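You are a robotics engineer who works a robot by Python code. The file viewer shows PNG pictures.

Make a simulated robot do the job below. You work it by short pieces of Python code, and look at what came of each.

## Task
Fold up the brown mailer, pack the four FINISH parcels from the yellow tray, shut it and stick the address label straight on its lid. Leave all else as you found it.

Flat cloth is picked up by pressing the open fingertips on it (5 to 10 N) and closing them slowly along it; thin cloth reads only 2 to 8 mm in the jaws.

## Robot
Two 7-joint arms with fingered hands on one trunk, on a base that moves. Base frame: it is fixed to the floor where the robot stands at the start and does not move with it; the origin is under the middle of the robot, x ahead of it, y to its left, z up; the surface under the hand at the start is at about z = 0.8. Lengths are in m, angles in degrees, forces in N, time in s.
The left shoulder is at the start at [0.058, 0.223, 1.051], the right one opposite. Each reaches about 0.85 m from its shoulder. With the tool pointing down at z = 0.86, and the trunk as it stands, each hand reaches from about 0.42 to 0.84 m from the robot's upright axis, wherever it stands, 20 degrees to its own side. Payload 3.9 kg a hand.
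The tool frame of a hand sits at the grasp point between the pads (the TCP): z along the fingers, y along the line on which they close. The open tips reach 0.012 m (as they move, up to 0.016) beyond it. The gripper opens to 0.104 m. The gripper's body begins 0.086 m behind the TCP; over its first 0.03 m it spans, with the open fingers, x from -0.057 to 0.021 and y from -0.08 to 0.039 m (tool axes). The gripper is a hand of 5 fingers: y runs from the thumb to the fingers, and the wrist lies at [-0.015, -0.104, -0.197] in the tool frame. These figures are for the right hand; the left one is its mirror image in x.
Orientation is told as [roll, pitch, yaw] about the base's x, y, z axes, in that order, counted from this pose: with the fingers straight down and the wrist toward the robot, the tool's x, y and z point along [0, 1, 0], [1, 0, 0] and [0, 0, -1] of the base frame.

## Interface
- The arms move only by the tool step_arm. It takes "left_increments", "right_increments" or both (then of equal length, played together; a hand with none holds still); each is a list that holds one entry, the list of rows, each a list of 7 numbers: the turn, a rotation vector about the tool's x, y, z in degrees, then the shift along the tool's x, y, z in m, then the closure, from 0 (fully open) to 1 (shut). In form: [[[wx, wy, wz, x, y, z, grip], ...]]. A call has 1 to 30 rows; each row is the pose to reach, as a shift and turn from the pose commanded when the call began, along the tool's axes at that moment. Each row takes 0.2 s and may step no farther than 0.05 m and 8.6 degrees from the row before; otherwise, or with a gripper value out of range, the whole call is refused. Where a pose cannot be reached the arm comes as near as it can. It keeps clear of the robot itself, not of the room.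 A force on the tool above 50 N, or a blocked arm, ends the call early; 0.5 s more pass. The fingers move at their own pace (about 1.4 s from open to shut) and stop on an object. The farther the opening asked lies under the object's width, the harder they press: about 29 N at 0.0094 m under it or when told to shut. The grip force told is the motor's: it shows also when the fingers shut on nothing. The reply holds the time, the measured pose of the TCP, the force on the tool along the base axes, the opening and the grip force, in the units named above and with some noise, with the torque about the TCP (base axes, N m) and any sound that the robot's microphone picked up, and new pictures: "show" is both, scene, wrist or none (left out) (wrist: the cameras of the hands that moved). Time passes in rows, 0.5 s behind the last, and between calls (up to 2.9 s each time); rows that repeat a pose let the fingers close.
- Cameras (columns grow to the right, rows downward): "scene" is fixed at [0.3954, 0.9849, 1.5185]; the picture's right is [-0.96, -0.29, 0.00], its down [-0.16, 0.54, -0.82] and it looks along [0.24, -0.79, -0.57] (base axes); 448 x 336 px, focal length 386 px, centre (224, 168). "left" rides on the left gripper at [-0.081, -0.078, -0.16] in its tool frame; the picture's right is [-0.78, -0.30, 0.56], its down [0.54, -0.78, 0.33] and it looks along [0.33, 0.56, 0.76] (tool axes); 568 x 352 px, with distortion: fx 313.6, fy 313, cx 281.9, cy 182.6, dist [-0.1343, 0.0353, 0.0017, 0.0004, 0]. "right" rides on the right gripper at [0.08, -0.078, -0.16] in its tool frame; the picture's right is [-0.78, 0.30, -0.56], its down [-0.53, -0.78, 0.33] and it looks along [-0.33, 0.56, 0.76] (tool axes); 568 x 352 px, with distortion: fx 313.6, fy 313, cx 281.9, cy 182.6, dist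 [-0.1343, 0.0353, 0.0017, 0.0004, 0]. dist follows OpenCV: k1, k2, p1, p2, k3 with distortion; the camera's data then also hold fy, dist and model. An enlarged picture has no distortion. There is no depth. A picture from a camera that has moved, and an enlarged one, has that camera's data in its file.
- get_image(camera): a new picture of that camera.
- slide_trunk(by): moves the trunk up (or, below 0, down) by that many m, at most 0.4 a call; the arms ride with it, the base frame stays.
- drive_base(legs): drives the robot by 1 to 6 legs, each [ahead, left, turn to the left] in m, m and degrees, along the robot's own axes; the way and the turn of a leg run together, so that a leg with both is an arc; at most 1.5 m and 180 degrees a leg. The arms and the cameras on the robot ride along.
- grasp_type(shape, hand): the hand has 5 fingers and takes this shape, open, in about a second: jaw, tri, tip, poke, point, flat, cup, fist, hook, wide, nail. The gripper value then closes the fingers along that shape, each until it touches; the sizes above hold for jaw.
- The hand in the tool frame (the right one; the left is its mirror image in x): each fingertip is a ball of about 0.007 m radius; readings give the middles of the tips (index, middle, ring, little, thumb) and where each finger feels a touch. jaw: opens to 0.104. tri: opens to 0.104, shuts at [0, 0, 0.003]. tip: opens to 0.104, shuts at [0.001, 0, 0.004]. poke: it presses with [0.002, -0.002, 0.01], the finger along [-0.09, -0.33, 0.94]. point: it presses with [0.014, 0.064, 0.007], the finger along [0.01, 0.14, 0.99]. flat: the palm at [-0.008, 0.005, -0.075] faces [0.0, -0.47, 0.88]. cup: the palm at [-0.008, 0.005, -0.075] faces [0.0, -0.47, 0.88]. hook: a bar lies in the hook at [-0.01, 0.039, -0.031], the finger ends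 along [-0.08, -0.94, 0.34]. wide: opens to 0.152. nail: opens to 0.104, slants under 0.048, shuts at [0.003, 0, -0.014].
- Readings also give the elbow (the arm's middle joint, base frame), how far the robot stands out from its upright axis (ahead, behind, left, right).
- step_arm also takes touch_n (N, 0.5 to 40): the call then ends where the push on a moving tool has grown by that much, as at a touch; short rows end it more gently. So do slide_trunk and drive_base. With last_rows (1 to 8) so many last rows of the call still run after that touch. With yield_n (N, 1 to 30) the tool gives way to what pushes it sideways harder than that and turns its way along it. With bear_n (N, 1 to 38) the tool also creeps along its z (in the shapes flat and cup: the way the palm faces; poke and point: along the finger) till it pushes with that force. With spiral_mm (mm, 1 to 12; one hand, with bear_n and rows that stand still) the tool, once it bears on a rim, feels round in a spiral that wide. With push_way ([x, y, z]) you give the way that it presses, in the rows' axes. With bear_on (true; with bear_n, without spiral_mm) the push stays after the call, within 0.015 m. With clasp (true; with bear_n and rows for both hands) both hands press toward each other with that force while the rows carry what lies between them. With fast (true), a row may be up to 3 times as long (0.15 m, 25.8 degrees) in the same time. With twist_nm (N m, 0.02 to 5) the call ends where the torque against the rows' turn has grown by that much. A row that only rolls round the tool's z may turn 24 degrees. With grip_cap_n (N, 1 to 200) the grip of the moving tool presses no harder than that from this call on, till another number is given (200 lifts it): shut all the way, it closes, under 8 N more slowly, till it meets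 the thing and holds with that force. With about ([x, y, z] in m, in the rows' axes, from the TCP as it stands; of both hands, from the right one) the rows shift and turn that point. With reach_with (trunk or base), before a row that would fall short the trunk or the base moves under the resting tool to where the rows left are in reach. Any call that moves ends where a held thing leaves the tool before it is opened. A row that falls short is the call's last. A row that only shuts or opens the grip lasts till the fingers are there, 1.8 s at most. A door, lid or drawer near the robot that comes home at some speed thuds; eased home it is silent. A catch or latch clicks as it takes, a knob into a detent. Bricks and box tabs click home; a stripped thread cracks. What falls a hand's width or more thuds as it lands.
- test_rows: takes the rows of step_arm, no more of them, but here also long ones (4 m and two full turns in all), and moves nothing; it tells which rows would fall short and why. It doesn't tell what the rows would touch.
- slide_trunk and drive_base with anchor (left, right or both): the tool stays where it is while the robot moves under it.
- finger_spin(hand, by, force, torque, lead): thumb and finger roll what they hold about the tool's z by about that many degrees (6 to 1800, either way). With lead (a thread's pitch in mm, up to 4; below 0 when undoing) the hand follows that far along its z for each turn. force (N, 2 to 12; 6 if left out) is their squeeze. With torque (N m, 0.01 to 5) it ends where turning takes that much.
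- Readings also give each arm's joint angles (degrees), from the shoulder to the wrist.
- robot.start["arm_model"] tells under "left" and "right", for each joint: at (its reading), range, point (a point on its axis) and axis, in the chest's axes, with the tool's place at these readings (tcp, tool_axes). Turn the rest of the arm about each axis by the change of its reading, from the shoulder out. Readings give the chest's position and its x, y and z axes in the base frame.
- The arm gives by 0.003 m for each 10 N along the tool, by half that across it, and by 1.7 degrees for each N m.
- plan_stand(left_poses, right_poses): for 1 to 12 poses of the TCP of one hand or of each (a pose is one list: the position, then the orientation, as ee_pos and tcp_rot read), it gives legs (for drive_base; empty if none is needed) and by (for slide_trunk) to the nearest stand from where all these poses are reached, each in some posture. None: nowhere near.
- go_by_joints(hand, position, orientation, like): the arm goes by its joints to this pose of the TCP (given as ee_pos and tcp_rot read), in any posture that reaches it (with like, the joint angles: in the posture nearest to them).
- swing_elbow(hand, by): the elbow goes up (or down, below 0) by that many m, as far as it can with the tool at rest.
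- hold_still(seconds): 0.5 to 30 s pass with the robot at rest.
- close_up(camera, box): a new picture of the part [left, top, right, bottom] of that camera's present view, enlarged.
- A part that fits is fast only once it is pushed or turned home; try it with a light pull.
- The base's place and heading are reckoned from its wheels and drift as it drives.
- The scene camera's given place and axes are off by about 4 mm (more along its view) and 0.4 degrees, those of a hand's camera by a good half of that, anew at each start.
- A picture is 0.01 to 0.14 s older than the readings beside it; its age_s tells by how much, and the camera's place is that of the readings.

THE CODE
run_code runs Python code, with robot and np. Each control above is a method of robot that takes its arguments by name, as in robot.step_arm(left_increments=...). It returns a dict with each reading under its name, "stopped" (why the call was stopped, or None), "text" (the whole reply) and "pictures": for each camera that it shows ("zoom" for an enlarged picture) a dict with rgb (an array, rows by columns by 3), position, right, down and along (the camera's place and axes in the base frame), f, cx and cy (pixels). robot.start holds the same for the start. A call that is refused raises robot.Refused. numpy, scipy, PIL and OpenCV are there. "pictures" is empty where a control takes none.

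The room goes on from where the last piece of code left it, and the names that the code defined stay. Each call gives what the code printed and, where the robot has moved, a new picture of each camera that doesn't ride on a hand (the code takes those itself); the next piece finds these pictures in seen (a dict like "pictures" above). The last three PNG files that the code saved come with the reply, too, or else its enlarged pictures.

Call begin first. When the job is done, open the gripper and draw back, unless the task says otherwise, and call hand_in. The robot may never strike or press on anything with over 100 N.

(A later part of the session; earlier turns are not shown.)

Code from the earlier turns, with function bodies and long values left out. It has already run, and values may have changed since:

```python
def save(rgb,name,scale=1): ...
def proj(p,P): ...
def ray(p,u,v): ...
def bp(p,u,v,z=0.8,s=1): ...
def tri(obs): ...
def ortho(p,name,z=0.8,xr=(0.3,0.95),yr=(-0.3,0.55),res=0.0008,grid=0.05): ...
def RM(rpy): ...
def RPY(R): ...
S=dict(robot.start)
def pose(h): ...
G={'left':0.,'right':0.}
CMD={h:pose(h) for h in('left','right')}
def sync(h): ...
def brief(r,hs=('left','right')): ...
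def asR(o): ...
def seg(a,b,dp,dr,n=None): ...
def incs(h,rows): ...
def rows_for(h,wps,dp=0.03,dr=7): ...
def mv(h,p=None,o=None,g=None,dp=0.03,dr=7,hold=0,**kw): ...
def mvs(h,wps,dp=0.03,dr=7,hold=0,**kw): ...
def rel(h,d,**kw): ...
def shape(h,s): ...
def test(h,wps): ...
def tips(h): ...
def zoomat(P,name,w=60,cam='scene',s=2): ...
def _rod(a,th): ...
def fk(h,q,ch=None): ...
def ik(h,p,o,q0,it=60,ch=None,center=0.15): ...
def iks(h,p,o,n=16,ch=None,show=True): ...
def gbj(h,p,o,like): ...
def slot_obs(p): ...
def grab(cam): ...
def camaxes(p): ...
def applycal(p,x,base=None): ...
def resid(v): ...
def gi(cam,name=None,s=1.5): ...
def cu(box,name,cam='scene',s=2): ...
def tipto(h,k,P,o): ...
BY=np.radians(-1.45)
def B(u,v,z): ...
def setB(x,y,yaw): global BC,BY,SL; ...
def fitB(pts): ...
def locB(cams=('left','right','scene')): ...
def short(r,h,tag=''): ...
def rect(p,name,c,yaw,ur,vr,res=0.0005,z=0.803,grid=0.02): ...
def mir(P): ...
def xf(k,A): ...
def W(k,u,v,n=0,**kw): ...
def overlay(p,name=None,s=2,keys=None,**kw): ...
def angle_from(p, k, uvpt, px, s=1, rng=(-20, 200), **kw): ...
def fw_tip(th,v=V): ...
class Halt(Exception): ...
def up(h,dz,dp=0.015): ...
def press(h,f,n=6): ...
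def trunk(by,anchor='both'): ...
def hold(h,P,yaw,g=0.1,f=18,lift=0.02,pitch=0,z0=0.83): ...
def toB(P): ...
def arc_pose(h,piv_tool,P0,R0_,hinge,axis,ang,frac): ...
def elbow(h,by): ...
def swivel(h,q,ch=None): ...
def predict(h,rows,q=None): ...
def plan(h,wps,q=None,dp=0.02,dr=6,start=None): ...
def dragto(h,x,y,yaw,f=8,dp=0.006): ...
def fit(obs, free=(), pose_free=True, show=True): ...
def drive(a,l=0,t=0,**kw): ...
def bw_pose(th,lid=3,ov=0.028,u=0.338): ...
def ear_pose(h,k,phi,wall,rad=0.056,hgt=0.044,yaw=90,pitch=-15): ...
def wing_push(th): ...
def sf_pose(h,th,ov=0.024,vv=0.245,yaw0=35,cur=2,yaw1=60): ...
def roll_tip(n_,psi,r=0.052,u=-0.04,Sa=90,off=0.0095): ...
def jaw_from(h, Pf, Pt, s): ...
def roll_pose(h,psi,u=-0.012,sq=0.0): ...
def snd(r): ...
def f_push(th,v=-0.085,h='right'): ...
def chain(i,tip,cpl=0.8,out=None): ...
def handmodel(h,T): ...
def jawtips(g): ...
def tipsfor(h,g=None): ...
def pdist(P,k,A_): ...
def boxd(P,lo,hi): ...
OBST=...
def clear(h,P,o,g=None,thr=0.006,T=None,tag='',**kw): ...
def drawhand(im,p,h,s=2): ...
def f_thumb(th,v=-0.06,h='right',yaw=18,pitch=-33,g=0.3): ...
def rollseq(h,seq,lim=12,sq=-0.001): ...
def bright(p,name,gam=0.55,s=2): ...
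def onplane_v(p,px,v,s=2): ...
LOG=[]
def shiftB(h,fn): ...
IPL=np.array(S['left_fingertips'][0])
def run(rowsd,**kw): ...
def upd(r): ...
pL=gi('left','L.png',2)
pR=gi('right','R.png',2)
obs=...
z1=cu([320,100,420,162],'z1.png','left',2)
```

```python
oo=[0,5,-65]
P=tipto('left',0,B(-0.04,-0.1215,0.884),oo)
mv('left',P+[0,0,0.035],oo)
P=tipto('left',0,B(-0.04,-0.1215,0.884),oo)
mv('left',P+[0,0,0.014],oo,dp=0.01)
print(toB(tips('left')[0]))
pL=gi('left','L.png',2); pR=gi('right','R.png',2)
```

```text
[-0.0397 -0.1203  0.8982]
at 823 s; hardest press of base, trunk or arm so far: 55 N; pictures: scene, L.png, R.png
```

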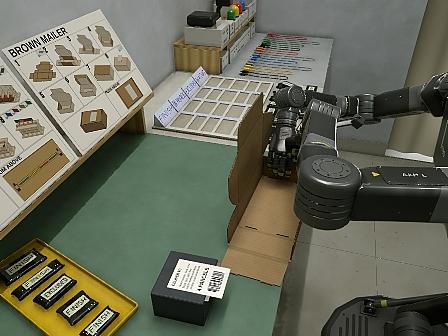

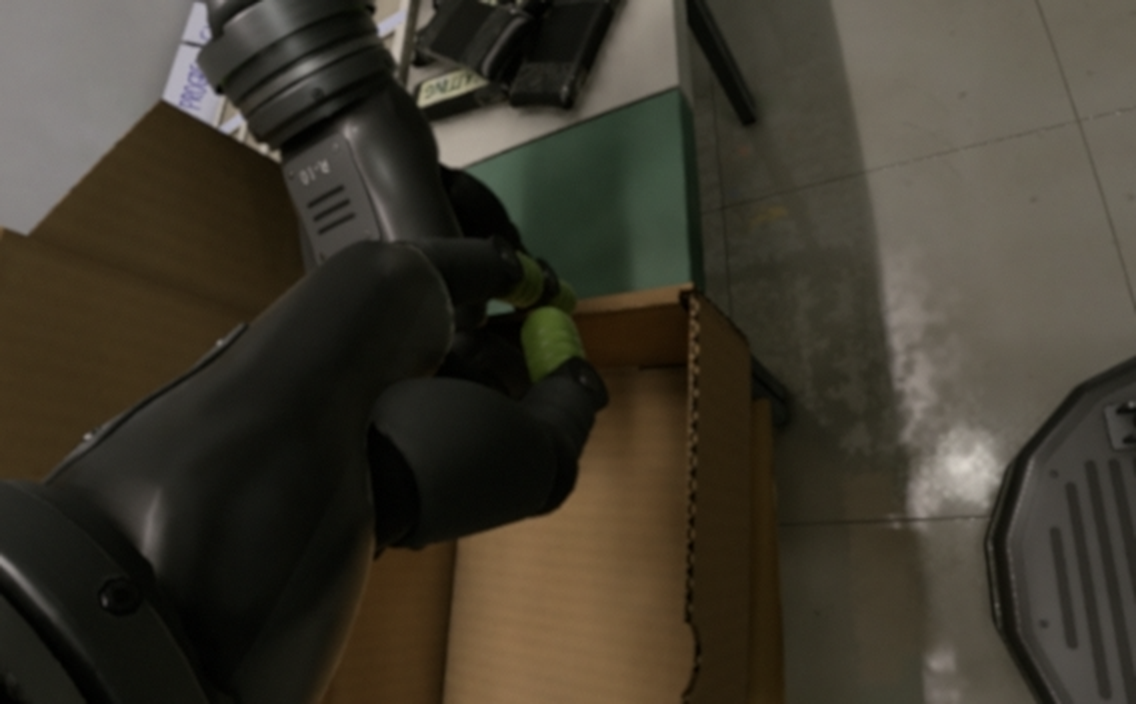

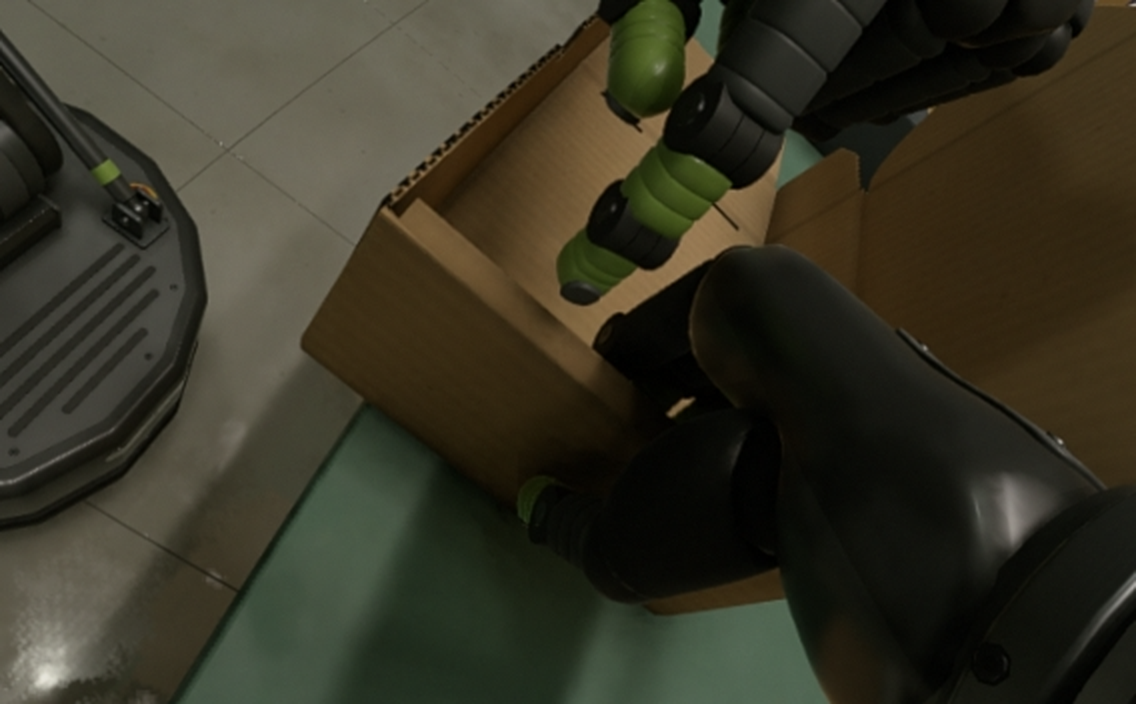

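```python
def tabpic(): return cu([300,160,372,205],None,'left')['rgb']
ims=[tabpic()]
p0=CMD['left'][0].copy()
r=run({'left':rows_for('left',[(p0+[0,-0.001,-0.018],)],0.002)},touch_n=2.0); short(r,'left'); print(toB(tips('left')[0]),S['right_opening'])
ims.append(tabpic())
for k in range(2):
    r=mv('left',CMD['left'][0]+[0,0,-0.002],hold=3); short(r,'left'); print(toB(tips('left')[0]),S['right_opening'],r['right_mean force'])
    ims.append(tabpic())
save(np.vstack([np.hstack(ims[:2]),np.hstack(ims[2:])]),'t.png',1.2)
```

```text
l [0.4258, 0.081, 0.8908] F [-0.4, 0.6, 0.8] [[-0.0152, 0.0667, 0.0065], None, None, None, None] stopped in row 9 (left hand): the force on the tool changed by as much as was asked; the commanded pose now lies on the row's line, as far along as the tool got 
[-0.0402 -0.1216  0.8851] 0.0103
 l [0.4253, 0.0799, 0.8899] F [-0.98, 0.55, 2.16] [[-0.0147, 0.0674, 0.0048], None, None, None, None]  
[-0.0407 -0.1227  0.8845] 0.0103 [0.45, -0.54, -0.06]
 l [0.4253, 0.0796, 0.8894] F [-0.41, 1.19, 5.83] [[-0.0147, 0.067, 0.0056], None, None, None, None]  
[-0.0407 -0.123   0.8844] 0.0102 [1.11, -0.93, 0.12]
at 827 s; hardest press of base, trunk or arm so far: 55 N; pictures: scene, t.png
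```

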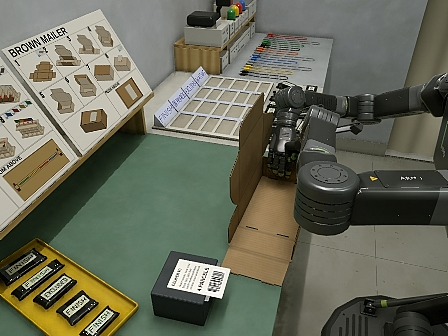

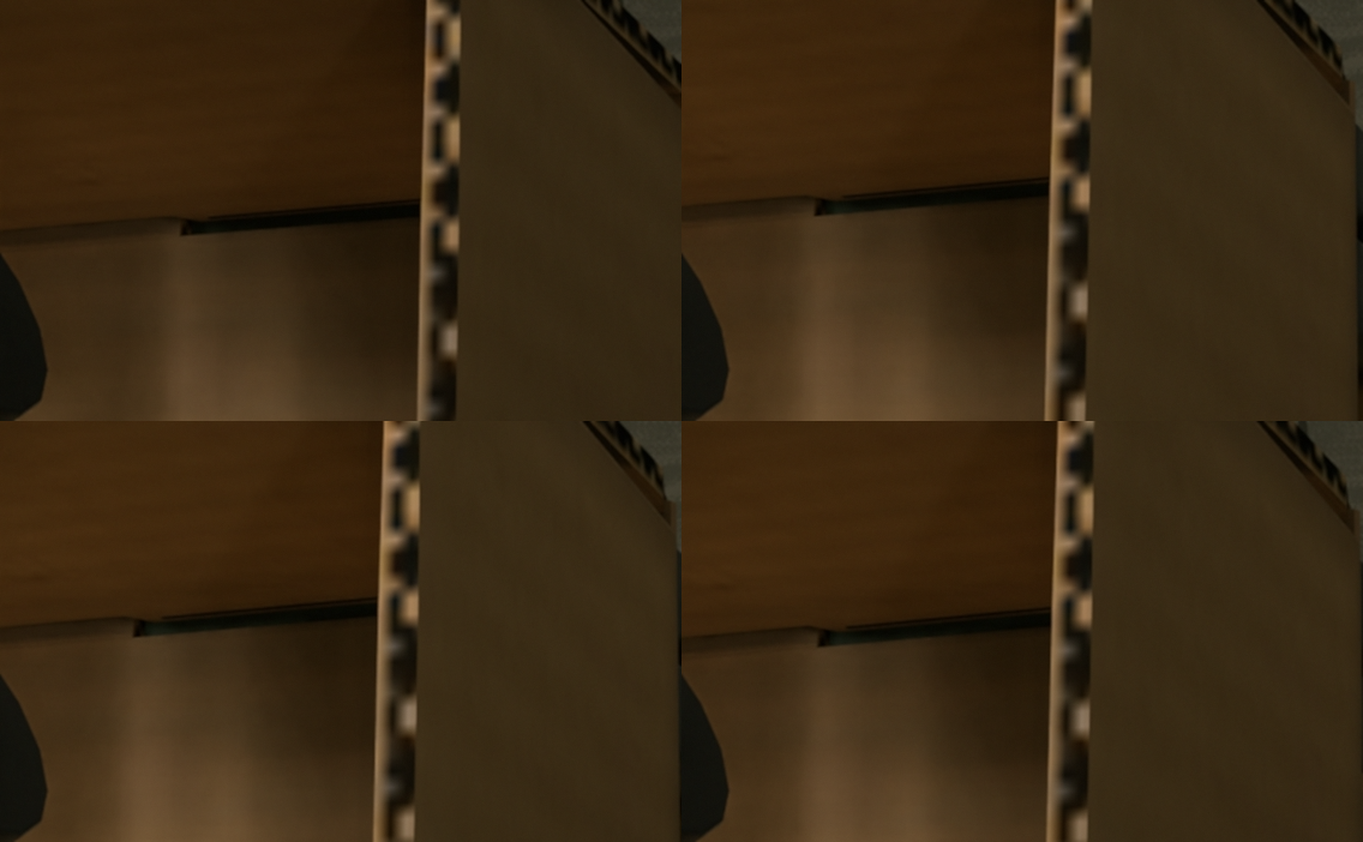

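```python
press('left',7,6); print(toB(tips('left')[0]))
ims=[]
for cap in [7,4,2,1]:
    r=run({'right':[(CMD['right'][0],CMD['right'][1],1.0)]*4},grip_cap_n=cap,soft=True)
    print(cap,'op',S['right_opening'],S['right_grasp_force'],'L',r['left_mean force'],toB(tips('left')[0]),'R',r['right_mean force'],r['stopped'])
    ims.append(tabpic())
save(np.vstack([np.hstack(ims[:2]),np.hstack(ims[2:])]),'t.png',1.2)
print(r['text'])
```

```text
press l [0.427, 0.0811, 0.8884] F [-0.54, 0.69, 5.88] [[-0.0139, 0.0668, 0.0047], None, None, None, None]  
[-0.0389 -0.1214  0.8837]
7 op 0.0082 7.1 L [-0.43, 1.17, 6.9] [-0.039  -0.1212  0.8839] R [1.55, 0.1, -0.01] None
4 op 0.0079 3.5 L [-0.13, 0.83, 6.6] [-0.0387 -0.1215  0.8847] R [1.13, 0.21, -0.22] None
2 op 0.0072 1.1 L [-0.07, 0.7, 7.78] [-0.0385 -0.1199  0.8832] R [1.33, 0.48, 0.0] None
1 op 0.0061 1.0 L [-0.38, 0.23, 6.58] [-0.0387 -0.1209  0.8834] R [0.33, 0.38, 0.26] None
clock: 833.8
left_ee_pos: [0.427, 0.0814, 0.8881]
left_tcp_rot: [-0.1, 4.1, -65.1]
left_wrist_force: [-0.3, 0.2, 7.5]
left_mean force: [-0.38, 0.23, 6.58]
left_still pressing with: 7
left_torque: [-0.42, -0.13, -0.01]
left_opening: 0.0959
left_grasp_force: 0.0
left_shape: point
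left_fingertips: [[-0.0137, 0.0624, 0.0003], [0.0102, -0.0068, -0.057], [0.0252, -0.0091, -0.0632], [0.0373, -0.0099, -0.0666], [-0.0181, 0.0308, -0.0271]]
left_touch: [[-0.0115, 0.0681, 0.0043], -, -, -, -]
left_joint angles: [96.1, 22.3, -94.7, 110.2, 74.4, -55.7, 28.3]
left_elbow: [0.3751, 0.4708, 1.1187]
right_ee_pos: [0.4836, 0.0093, 0.8341]
right_tcp_rot: [0.2, -2.7, 93.6]
right_wrist_force: [0.5, 1.1, 0.7]
right_mean force: [0.33, 0.38, 0.26]
right_torque: [-0.01, -0.01, 0.01]
right_opening: 0.0061
right_grasp_force: 1.0
right_shape: jaw
right_fingertips: [[0.0056, 0.0123, 0.0044], [-0.0107, 0.0106, 0.0047], [-0.0289, 0.0124, 0.0002], [-0.0432, 0.008, -0.0131], [0.0001, -0.0112, 0.0029]]
right_touch: [[0.0076, 0.006, 0.0042], [-0.0099, 0.0041, 0.0036], -, -, [-0.0011, -0.0031, 0.0043]]
right_joint angles: [52.6, 37.3, -42.7, 95.1, 89.4, -84.0, -52.0]
right_elbow: [0.2652, -0.2697, 0.9451]
right joints allow a turn about the tool's z of: [120.0, -140.0]
trunk travel left (down, up): [-0.233, 0.158]
robot x, y, heading: [0.023, 0.1439, -0.4]
stands out: [0.537, 0.401, 0.388, 0.492]
chest position: [0.0206, 0.1437, 1.1182]
chest axes: [[0.9957, -0.0067, -0.092], [0.0067, 1.0, 0.0004], [0.092, -0.001, 0.9958]]
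hardest press of base, trunk or arm so far: 55 N
stops so far: 1
at 834 s; hardest press of base, trunk or arm so far: 55 N; pictures: scene, t.png
```

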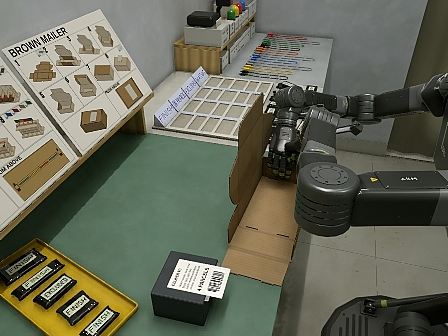

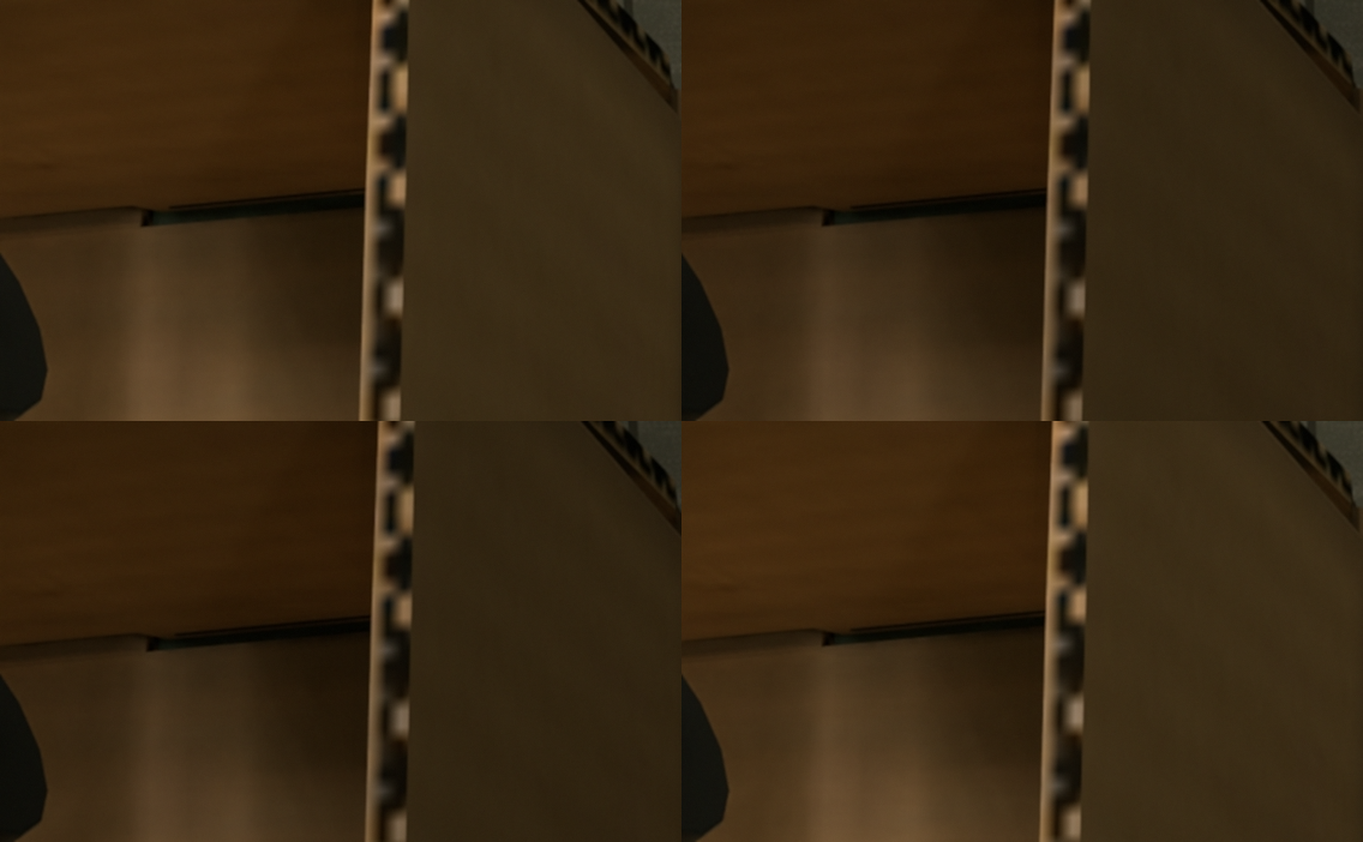

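```python
def tabpic(): 
    im=cu([305,168,353,198],None,'left')['rgb'].astype(float); return np.clip(255*(im/110)**0.8,0,255).astype(np.uint8)
ims=[tabpic()]
for f in [11,15,19]:
    r=press('left',f,8); print(toB(tips('left')[0]),S['left_fingertips'][0],'op',S['right_opening'],r['right_mean force'])
    ims.append(tabpic())
save(np.vstack([np.hstack(ims[:2]),np.hstack(ims[2:])]),'t.png',1.2)
pR=gi('right','R.png',2)
```

```text
press l [0.4273, 0.0807, 0.8885] F [-0.45, 1.36, 9.98] [[-0.013, 0.0669, 0.0052], None, None, None, None]  
[-0.0383 -0.1216  0.8845] [-0.0137, 0.0624, 0.0003] op 0.0072 [0.56, 0.04, 0.3]
   >> 837.6 heard: click, click
press l [0.4267, 0.0799, 0.8871] F [-1.27, 2.37, 13.13] [[-0.0124, 0.067, 0.0048], None, None, None, None]  
[-0.0396 -0.1219  0.8836] [-0.0142, 0.0615, 0.0003] op 0.0073 [0.36, -0.78, 0.0]
t=839 stop=stopped in row 7 (right hand): the held thing left the tool; the commanded pose is now the measured one
 L p=[0.4285, 0.0764, 0.8856] r=[-0.6, 1.7, -65.3] F=[0.2, 0.6, 3.9] op=0.0959 gf=0.1
  | left_mean force: [-1.7, 2.84, 16.5]
  | left_touch: [[-0.0098, 0.0641, 0.0072], -, -, -, -]
  | right_mean force: [0.06, -2.01, 0.23]
  | right_touch: [[0.0065, 0.0068, 0.0031], -, -, -, [-0.0002, -0.0043, 0.0039]]
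  | left joints allow a turn about the tool's z of: [180.0, -150.0]
  | hardest press of base, trunk or arm so far: 55 N
  | stops so far: 1
  | stopped in row 7 (right hand): the held thing left the tool; the commanded pose is now the measured one
Traceback (most recent call last):
  File "code114", line 5, in <module>
    r=press('left',f,8); print(toB(tips('left')[0]),S['left_fingertips'][0],'op',S['right_opening'],r['right_mean force'])
  File "code37", line 28, in press
    r=run({h:[(CMD[h][0],CMD[h][1],G[h])]*n},bear_n=f,bear_on=True); short(r,h,'press'); return r
  File "code101", line 7, in run
    return _run2(rowsd,**kw)
  File "code45", line 47, in run
    if bad and not expected and not soft: raise Halt()
                                          ^^^^^^^^^^^^
Halt
at 839 s; hardest press of base, trunk or arm so far: 55 N; pictures: scene, 922_zoom.png, 925_zoom.png, 928_zoom.png
```

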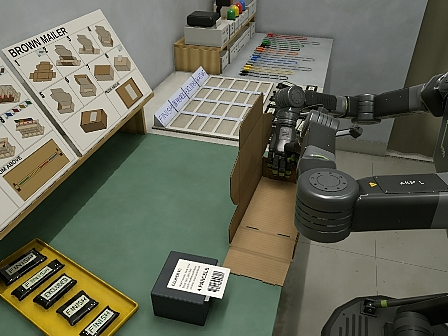

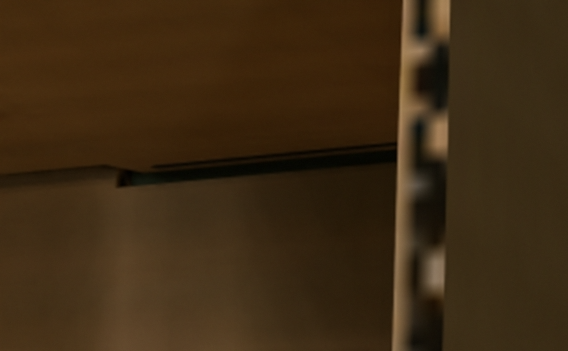

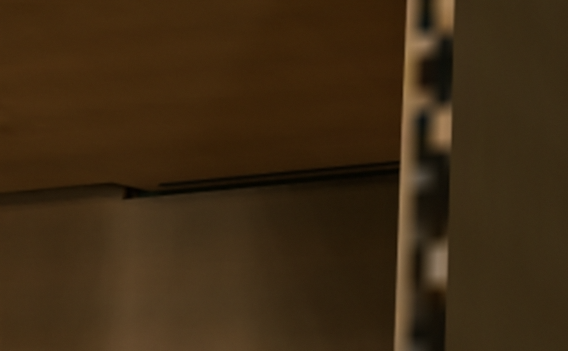

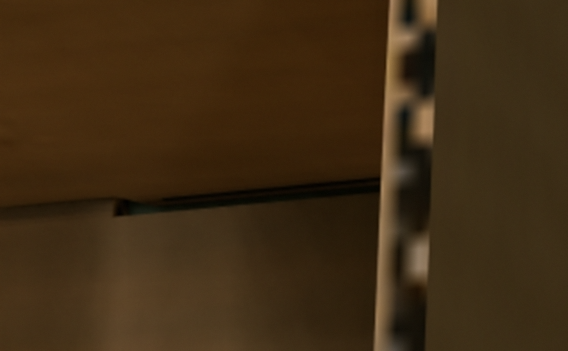

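```python
r=mv('right',g=0.6,hold=2,soft=True,grip_cap_n=14); short(r,'right'); print(S['right_opening'])
up('left',0.03,0.006)
pR=gi('right','R.png',2); pL=gi('left','L.png',2); print(LOG)
```

```text
r [0.4837, 0.0092, 0.834] F [0.03, -0.16, 0.23] None  
0.0429
[(837.6, 'heard: click, click')]
at 843 s; hardest press of base, trunk or arm so far: 55 N; pictures: scene, R.png, L.png
```

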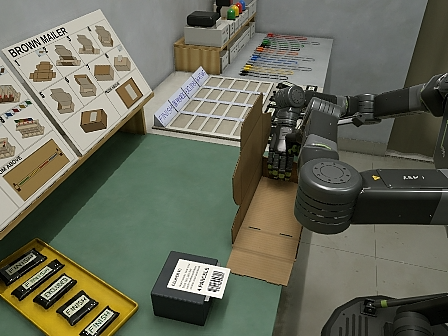

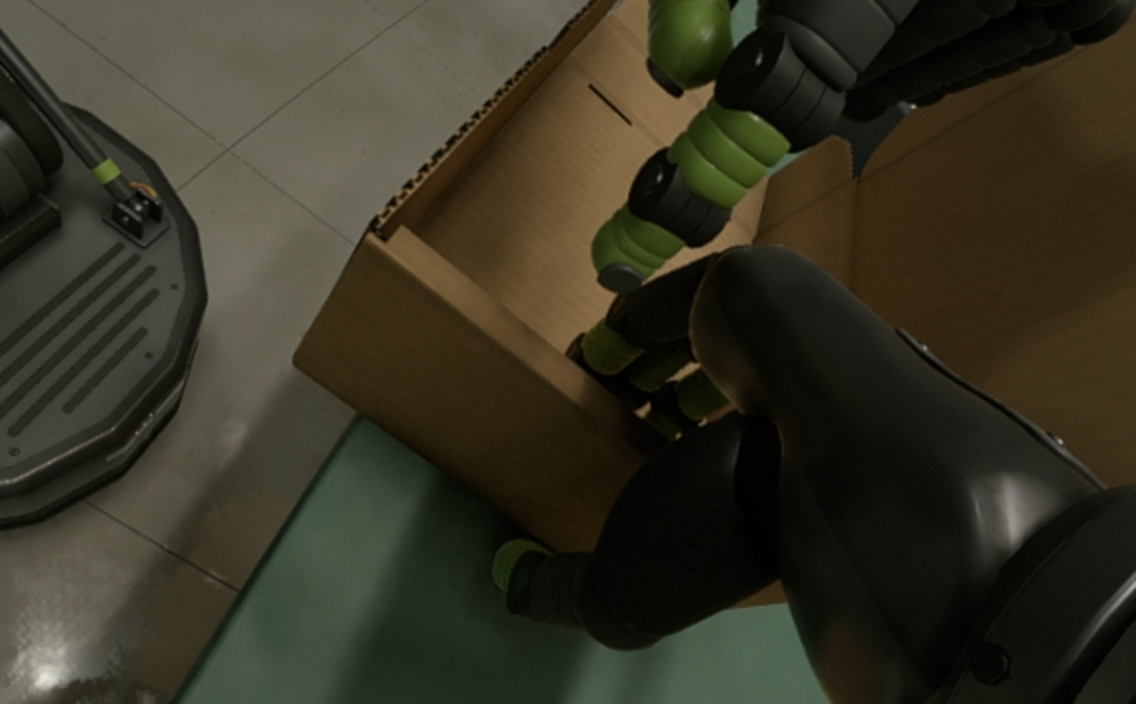

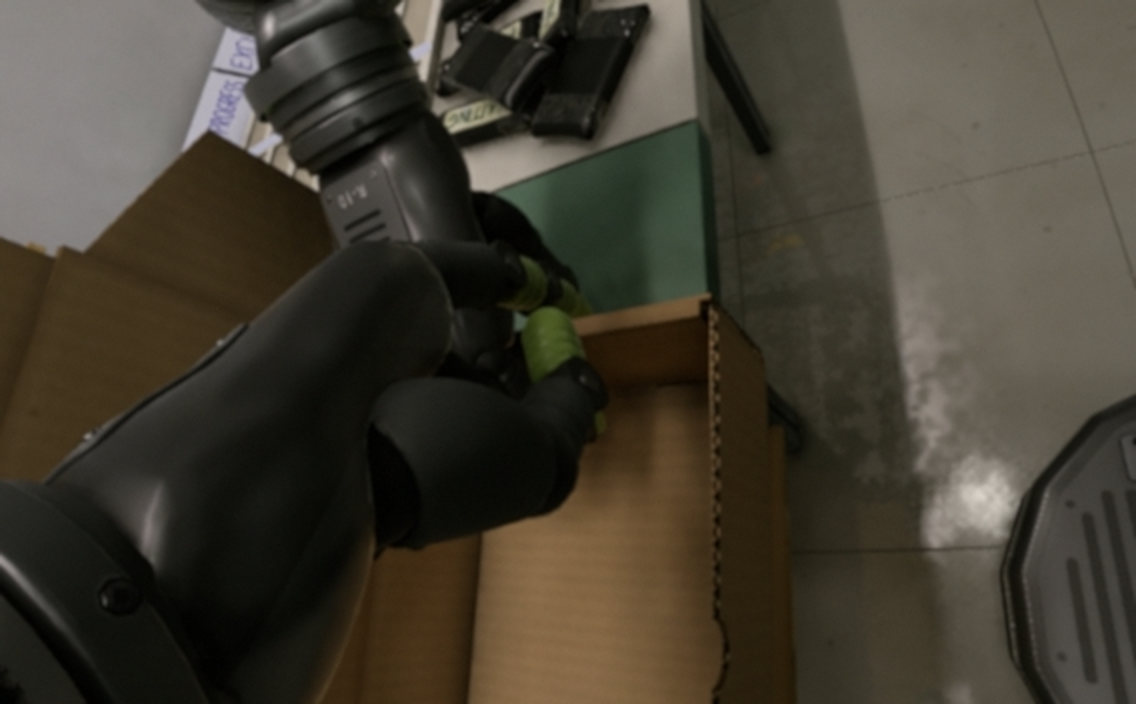

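```python
obs=[(pR,2,'base',(-0.042,0.1166),(611,104)),(pR,2,'base',(-0.081,-0.127,-0.003),(294,363)),
(pR,2,'F',(-0.152,-0.122,-0.002),(368,228)),(pR,2,'lid',(0.153,0.1125),(857,180)),(pL,2,'F',(-0.152,-0.123),(712,298)),(pL,2,'F',(-0.079,-0.123,-0.003),(762,350))]
fit(obs,free=('F','K'))
overlay(pR,'oR.png'); overlay(pL,'oL.png'); print(OBST)
```

```text
fit B [0.4832 0.1294] -1.06 {'F': np.float64(87.1), 'K': np.float64(88.8)} res mm [1.8 4.7 1.1 1.5 1.4 5.7]
{'table': ([0.425, -2, 0.76], [1.3, 2, 0.8]), 'parcels': ([0.44, -0.7, 0.8], [0.64, -0.13, 0.85]), 'disp': ([0.565, 0.435, 0.8], [0.7, 0.555, 0.88]), 'label': ([0.53, 0.45, 0.87], [0.6, 0.54, 0.885])}
at 843 s; hardest press of base, trunk or arm so far: 55 N; pictures: oR.png, oL.png
```

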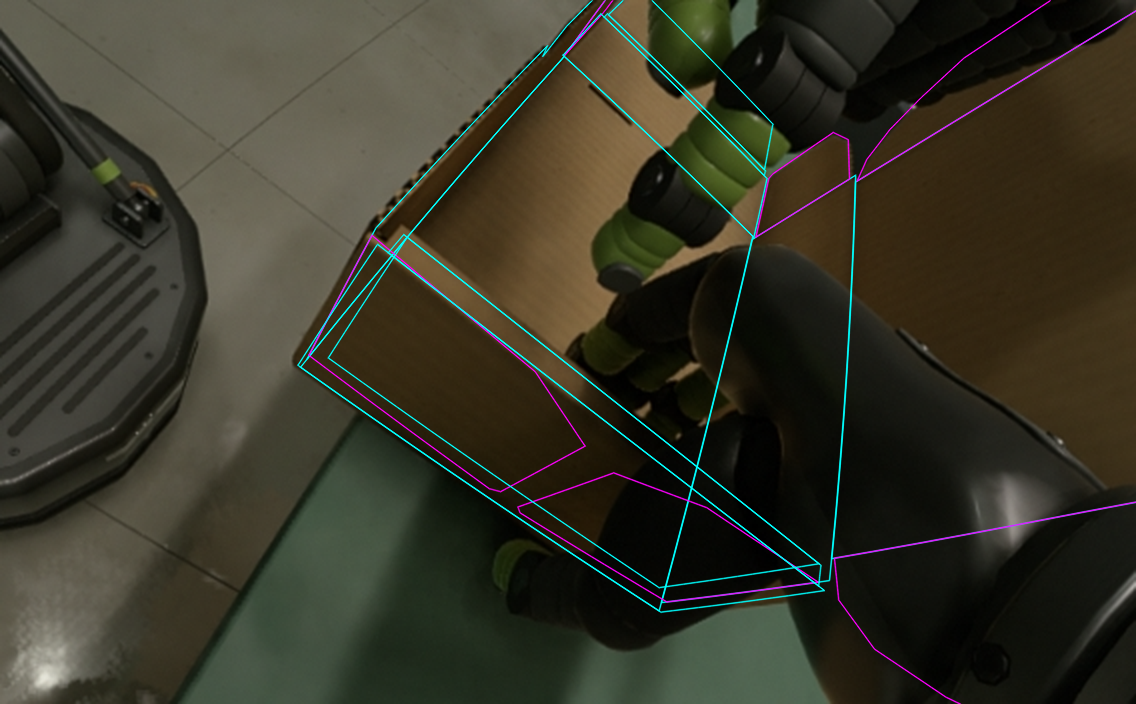

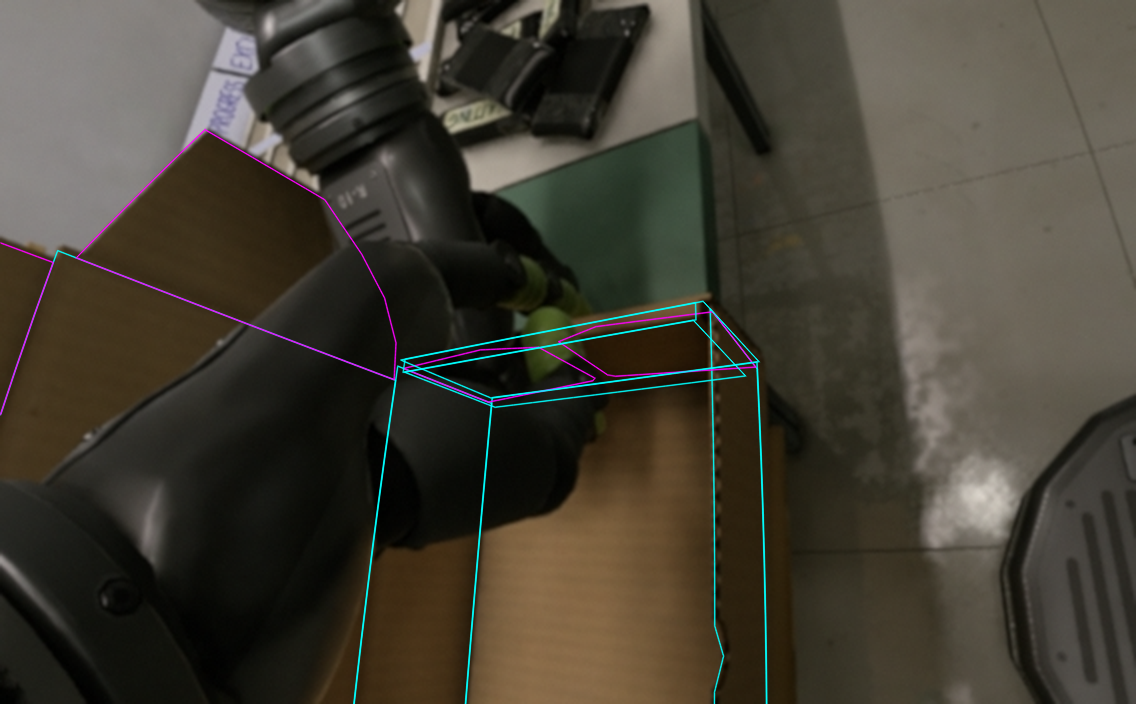

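```python
mvs('left',[([0.42,0.12,0.96],[0,0,-65]),([0.43,0.30,0.98],[0,-10,-70])])
P=B(0.004,-0.1235,0.8335); oo=[0,-3,90+np.degrees(BY)]
mv('right',P,oo,dp=0.005,dr=2)
r=mv('right',g=1.0,hold=3,grip_cap_n=22); short(r,'right'); print(S['right_opening'],[toB(t) for t in tips('right')])
P2=P+[0.002,-0.015,0.0]; oo2=[0,-3,96]
plan('right',[(P2,oo2)])
r=mv('right',P2,oo2,dp=0.003,dr=1,hold=3); short(r,'right')
pR=gi('right','R.png',2); pL=gi('left','L.png',2)
```

```text
r [0.4855, 0.0059, 0.8335] F [-0.04, 0.22, 0.32] [[0.0111, 0.0044, 0.0047], [-0.011, 0.0032, 0.0018], [-0.0267, 0.002, 0.0008], [-0.0418, 0.0006, -0.0129], [0.0026, -0.0065, 0.0027]]  
0.0037 [array([-0.007 , -0.1149,  0.8302]), array([ 0.015 , -0.1156,  0.831 ]), array([ 0.0327, -0.1167,  0.8338]), array([ 0.0462, -0.1174,  0.8467]), array([ 0.001 , -0.1353,  0.8293])]
plan right err 0.0000 margin 31 at 1/2 [55, 40, -45, 92, 93, -84, -57] elbow zmin 0.948 wrist zmin 1.025 end q [55, 40, -45, 92, 93, -84, -57] elbow [ 0.27 -0.28  0.95]
 r [0.4877, -0.0092, 0.8337] F [-0.16, -0.44, 0.24] [[0.0065, 0.0059, 0.0042], [-0.0089, 0.0036, 0.0017], [-0.0263, 0.0015, -0.0003], None, [-0.0003, -0.0054, 0.0034]]
at 853 s; hardest press of base, trunk or arm so far: 55 N; pictures: scene, R.png, L.png
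```

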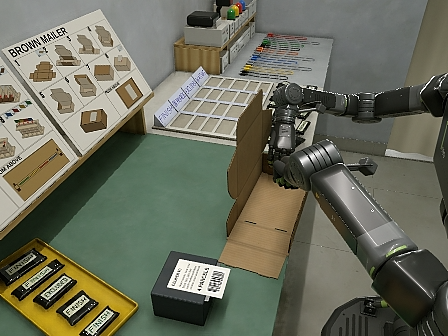

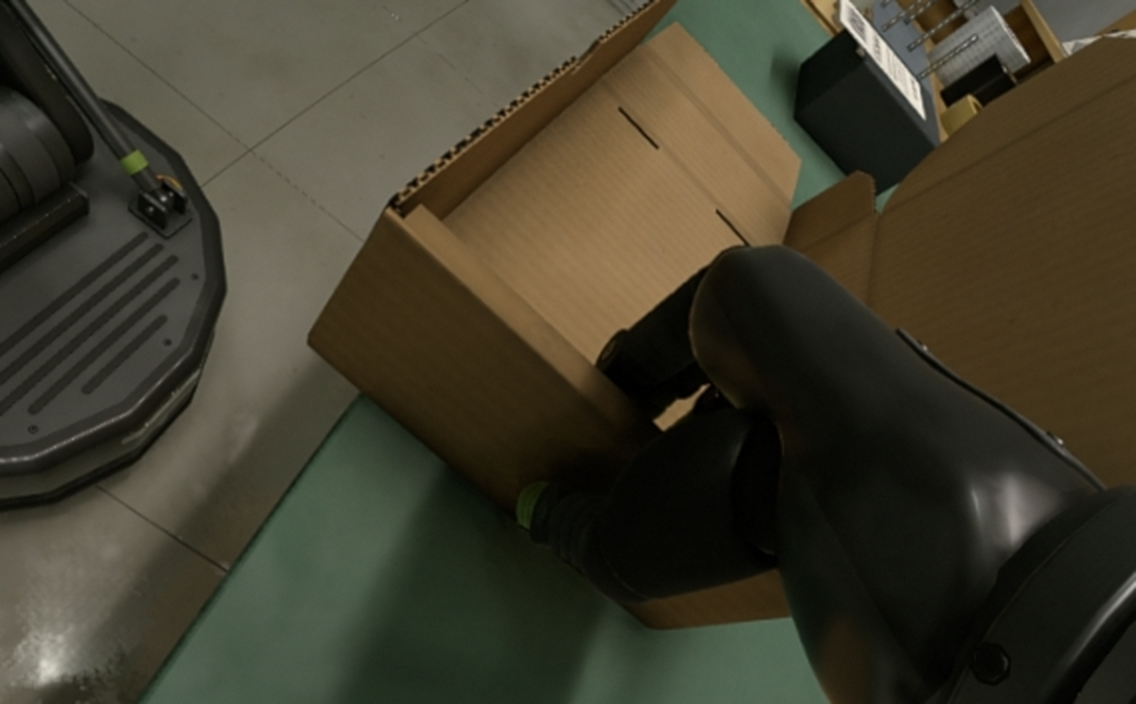

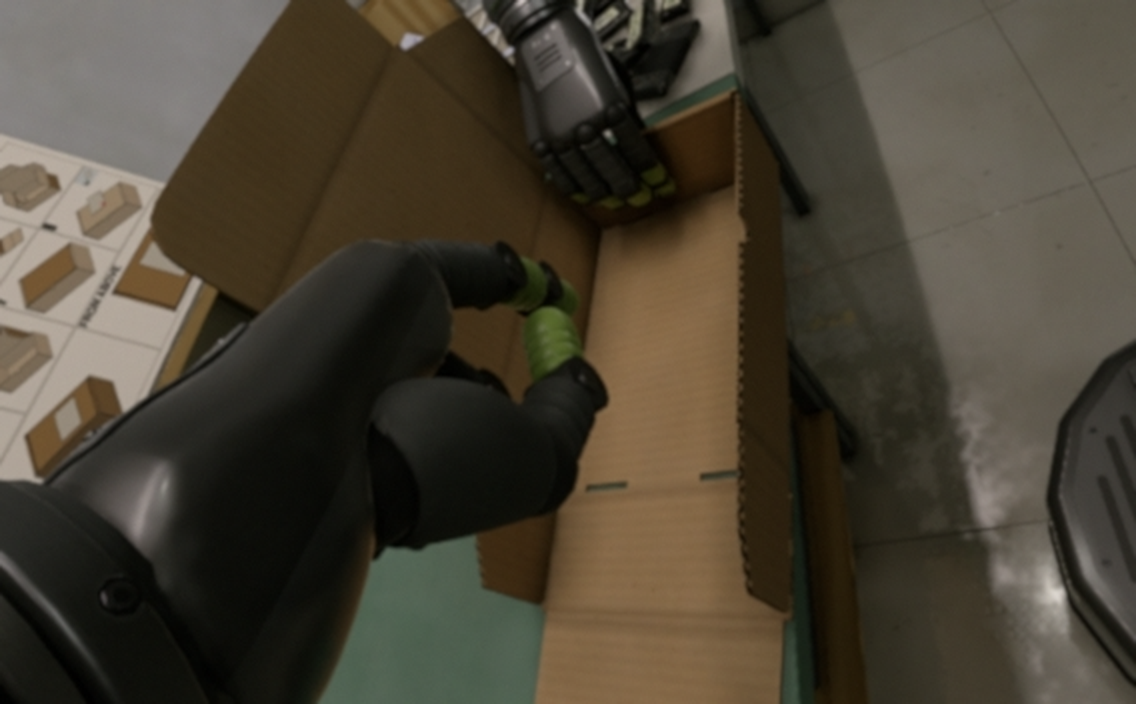

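```python
obs=[(pR,2,'base',(-0.042,0.1166),(639,128)),(pR,2,'base',(-0.081,-0.127,-0.003),(308,343)),(pR,2,'base',(0.081,-0.127,-0.003),(655,629)),
(pR,2,'F',(-0.152,-0.122,-0.002),(388,207)),(pR,2,'lid',(0.153,0.1125),(878,212)),(pL,2,'base',(0.042,0.1166),(607,486)),(pL,2,'base',(-0.027,0.1166),(700,477)),(pL,2,'F',(-0.152,-0.123),(738,92)),(pL,2,'base',(0.079,-0.115),(602,228))]
fit(obs,free=('F','K'))
overlay(pL,'oL.png')
oo=[0,0,-70]
for v in (0.09,):
    P=tipto('left',0,B(-0.066,v,0.815),oo); clear('left',P,oo,T=S['left_fingertips'],thr=0.012); plan('left',[(P+[0,0,0.09],oo),(P,oo),(P+[-0.04,0,0],oo)])
oo=[0,0,-90]
for v in (0.09,):
    P=tipto('left',0,B(-0.066,v,0.815),oo); clear('left',P,oo,T=S['left_fingertips'],thr=0.012); plan('left',[(P+[0,0,0.09],oo),(P,oo),(P+[-0.04,0,0],oo)])
oo=[10,0,-90]
for oo in ([10,0,-90],[-10,0,-90]):
    P=tipto('left',0,B(-0.066,v,0.815),oo); clear('left',P,oo,T=S['left_fingertips'],thr=0.012); plan('left',[(P+[0,0,0.09],oo),(P,oo),(P+[-0.04,0,0],oo)])
```

```text
fit B [0.4924 0.1128] -4.84 {'F': np.float64(89.4), 'K': np.float64(90.5)} res mm [1.4 4.7 5.5 1.3 1.7 2.8 2.5 1.3 6.8]
 thb2-F -5, idx0-F -4, thb2-eFL -4, mid2-eFL -3, mid1-eFL -3, idx0-eFL -1, idx1-F 1, idx2-F 3, thb1-eFL 4
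plan left err 0.0000 margin 17 at 11/12 [69, 62, -82, 127, 75, -49, -6] elbow zmin 1.042 wrist zmin 1.012 end q [69, 62, -82, 127, 75, -49, -6] elbow [0.22 0.64 1.04]
 thb1-eFL -9, thb2-eFL -8, thb0-eFL -7, thb2-F -3, idx1-F 4, idx2-F 4, idx0-F 4, idx2-base 4, idx0-eFL 5
plan left err 0.0000 margin 25 at 0/12 [91, 66, -79, 119, 109, -55, -25] elbow zmin 1.029 wrist zmin 1.012 end q [69, 55, -77, 114, 95, -57, -39] elbow [0.25 0.62 1.03]
 thb1-eFL -9, thb2-eFL -9, thb0-eFL -8, idx0-F -6, thb2-F -6, idx1-F -4, idx0-eFL -2, idx2-F 0, idx2-base 4
plan left err 0.0000 margin 22 at 11/12 [69, 59, -79, 122, 84, -50, -36] elbow zmin 1.037 wrist zmin 1.014 end q [69, 59, -79, 122, 84, -50, -36] elbow [0.23 0.63 1.04]
 thb1-eFL -2, thb2-eFL -2, thb0-eFL 2, thb2-F 2, idx2-F 4, idx2-base 4, idx2-table 7, idx1-F 7
plan left err 0.0000 margin 27 at 0/12 [91, 65, -79, 117, 111, -56, -26] elbow zmin 1.019 wrist zmin 1.004 end q [68, 51, -75, 106, 104, -65, -41] elbow [0.26 0.61 1.02]
at 853 s; hardest press of base, trunk or arm so far: 55 N; pictures: oL.png
```

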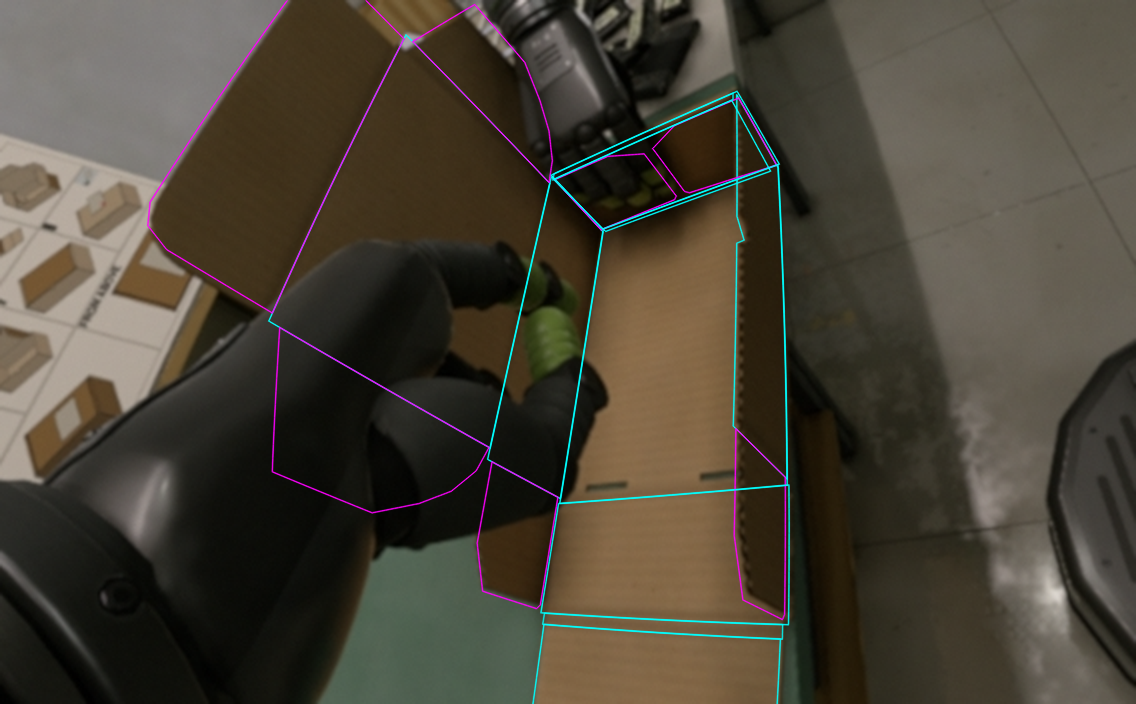

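```python
oo=[-10,0,-85]
Pt=B(-0.062,0.10,0.860); P=tipto('left',0,Pt,oo); clear('left',P,oo,T=S['left_fingertips'],thr=0.012)
piv=np.array([0.4877,-0.009,0.860])
def rotz(P,c,a):
    a=np.radians(a); d=P-c; return c+np.array([d[0]*np.cos(a)-d[1]*np.sin(a),d[0]*np.sin(a)+d[1]*np.cos(a),d[2]])
Pc=B(-0.0715,0.10,0.860)
wp=[(tipto('left',0,rotz(Pc,piv,a),oo),oo) for a in (0,3,6,9.5)]
plan('left',[(P+[0,0,0.04],oo),(P,oo)]+wp)
run({'right':[(CMD['right'][0],CMD['right'][1],1.0)]*2},grip_cap_n=10,soft=True)
mvs('left',[(P+[0,0,0.04],oo),(P,oo)],dp=0.02)
for w in wp:
    r=mvs('left',[w],dp=0.004,hold=2); short(r,'left'); print(r['right_mean force'],r['right_torque'])
pL=gi('left','L.png',2); pR=gi('right','R.png',2)
```

```text
idx2-F 8, thb2-eFL 11
plan left err 0.0000 margin 26 at 0/11 [91, 66, -80, 118, 111, -56, -25] elbow zmin 1.043 wrist zmin 1.049 end q [73, 55, -75, 112, 104, -64, -31] elbow [0.26 0.62 1.04]
 l [0.4361, 0.2839, 0.8585] F [-0.59, 0.55, -0.23] None  
[-0.25, 0.16, -0.26] [-0.02, 0.02, 0.02]
 l [0.4271, 0.2786, 0.8579] F [-0.1, 0.12, 0.07] None  
[-0.24, 0.24, 0.46] [-0.02, -0.01, 0.06]
 l [0.4129, 0.2747, 0.8579] F [-0.09, -0.4, -0.26] None  
[-0.36, 0.18, -0.13] [-0.02, 0.03, 0.05]
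 l [0.4014, 0.2714, 0.8555] F [0.65, 0.0, -0.05] None  
[-0.58, -0.03, 0.33] [-0.01, -0.03, 0.05]
at 862 s; hardest press of base, trunk or arm so far: 55 N; pictures: scene, L.png, R.png
```

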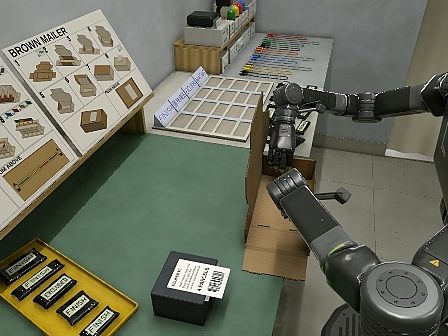

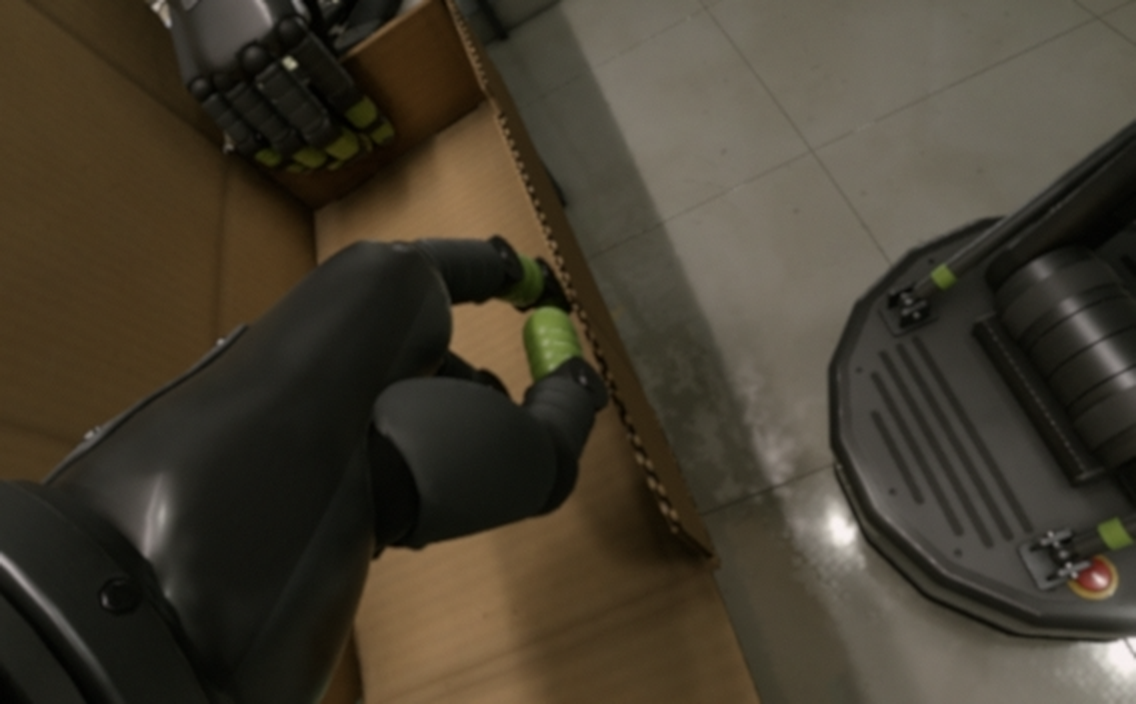

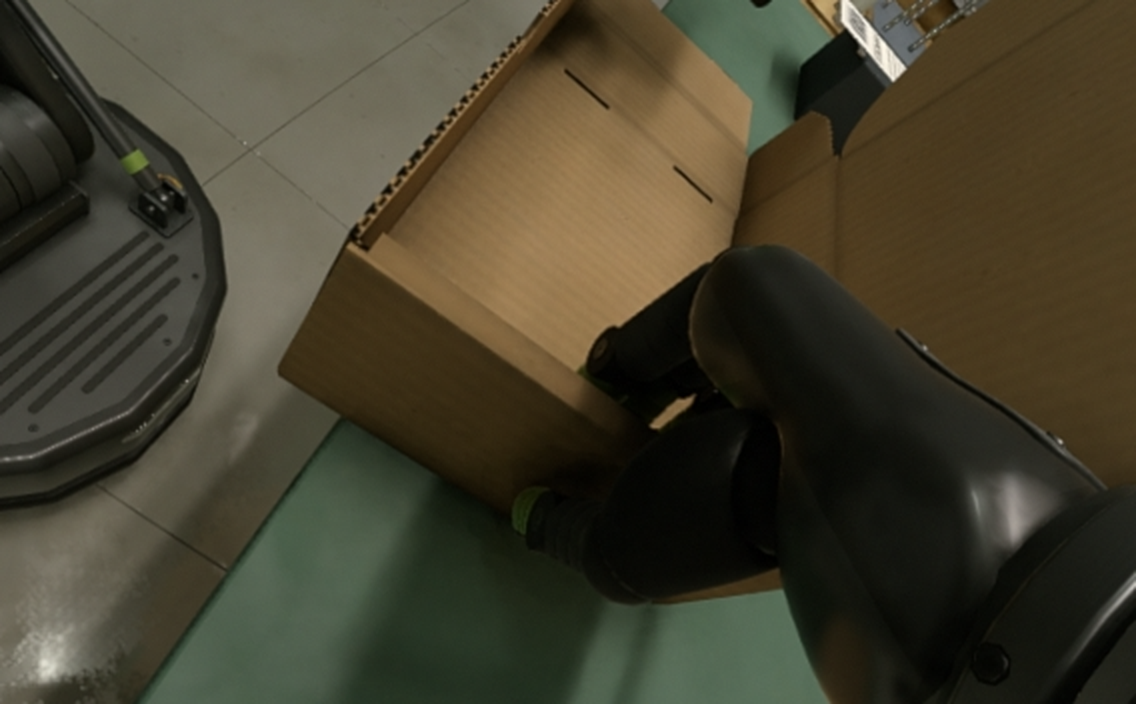

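```python
obs=[(pR,2,'base',(-0.042,0.1166),(587,89)),(pR,2,'base',(0.042,0.1166),(693,185)),(pR,2,'base',(-0.081,-0.127,-0.003),(279,373)),
(pR,2,'F',(-0.152,-0.122,-0.002),(349,236)),(pR,2,'lid',(0.153,0.1125),(839,155)),(pL,2,'base',(0.079,-0.115),(316,211)),(pL,2,'eFL',(-0.083,0.195),(712,556)),(pR,2,'IL',(0.074,0.274),(752,102))]
fit(obs,free=('F','K'))
r=mv('right',g=0.65,hold=1,soft=True); 
mv('right',CMD['right'][0]+[0,0,0.075],dp=0.015)
yw=80+np.degrees(BY)
P=B(-0.004,-0.025,0.815); clear('right',P,[0,0,yw],0.1,thr=0.015)
plan('right',[(P+[0,0,0.095],[0,0,yw]),(P,[0,0,yw])])
pR=gi('right'); overlay(pR,'oR.png')
```

```text
fit B [0.4718 0.1108] 3.99 {'F': np.float64(90.3), 'K': np.float64(89.6)} res mm [1.  0.7 5.  0.3 2.6 4.9 2.3 0.8]
 mid2-base 1, idx2-base 1, thb2-base 2, mid2-table 4, rng2-base 4, idx2-table 4, thb2-table 5, rng2-table 7
plan right err 0.0000 margin 26 at 0/10 [62, 38, -43, 97, 95, -89, -45] elbow zmin 0.966 wrist zmin 1.012 end q [61, 35, -63, 101, 82, -68, -30] elbow [ 0.29 -0.26  0.97]
at 865 s; hardest press of base, trunk or arm so far: 55 N; pictures: scene, oR.png
```

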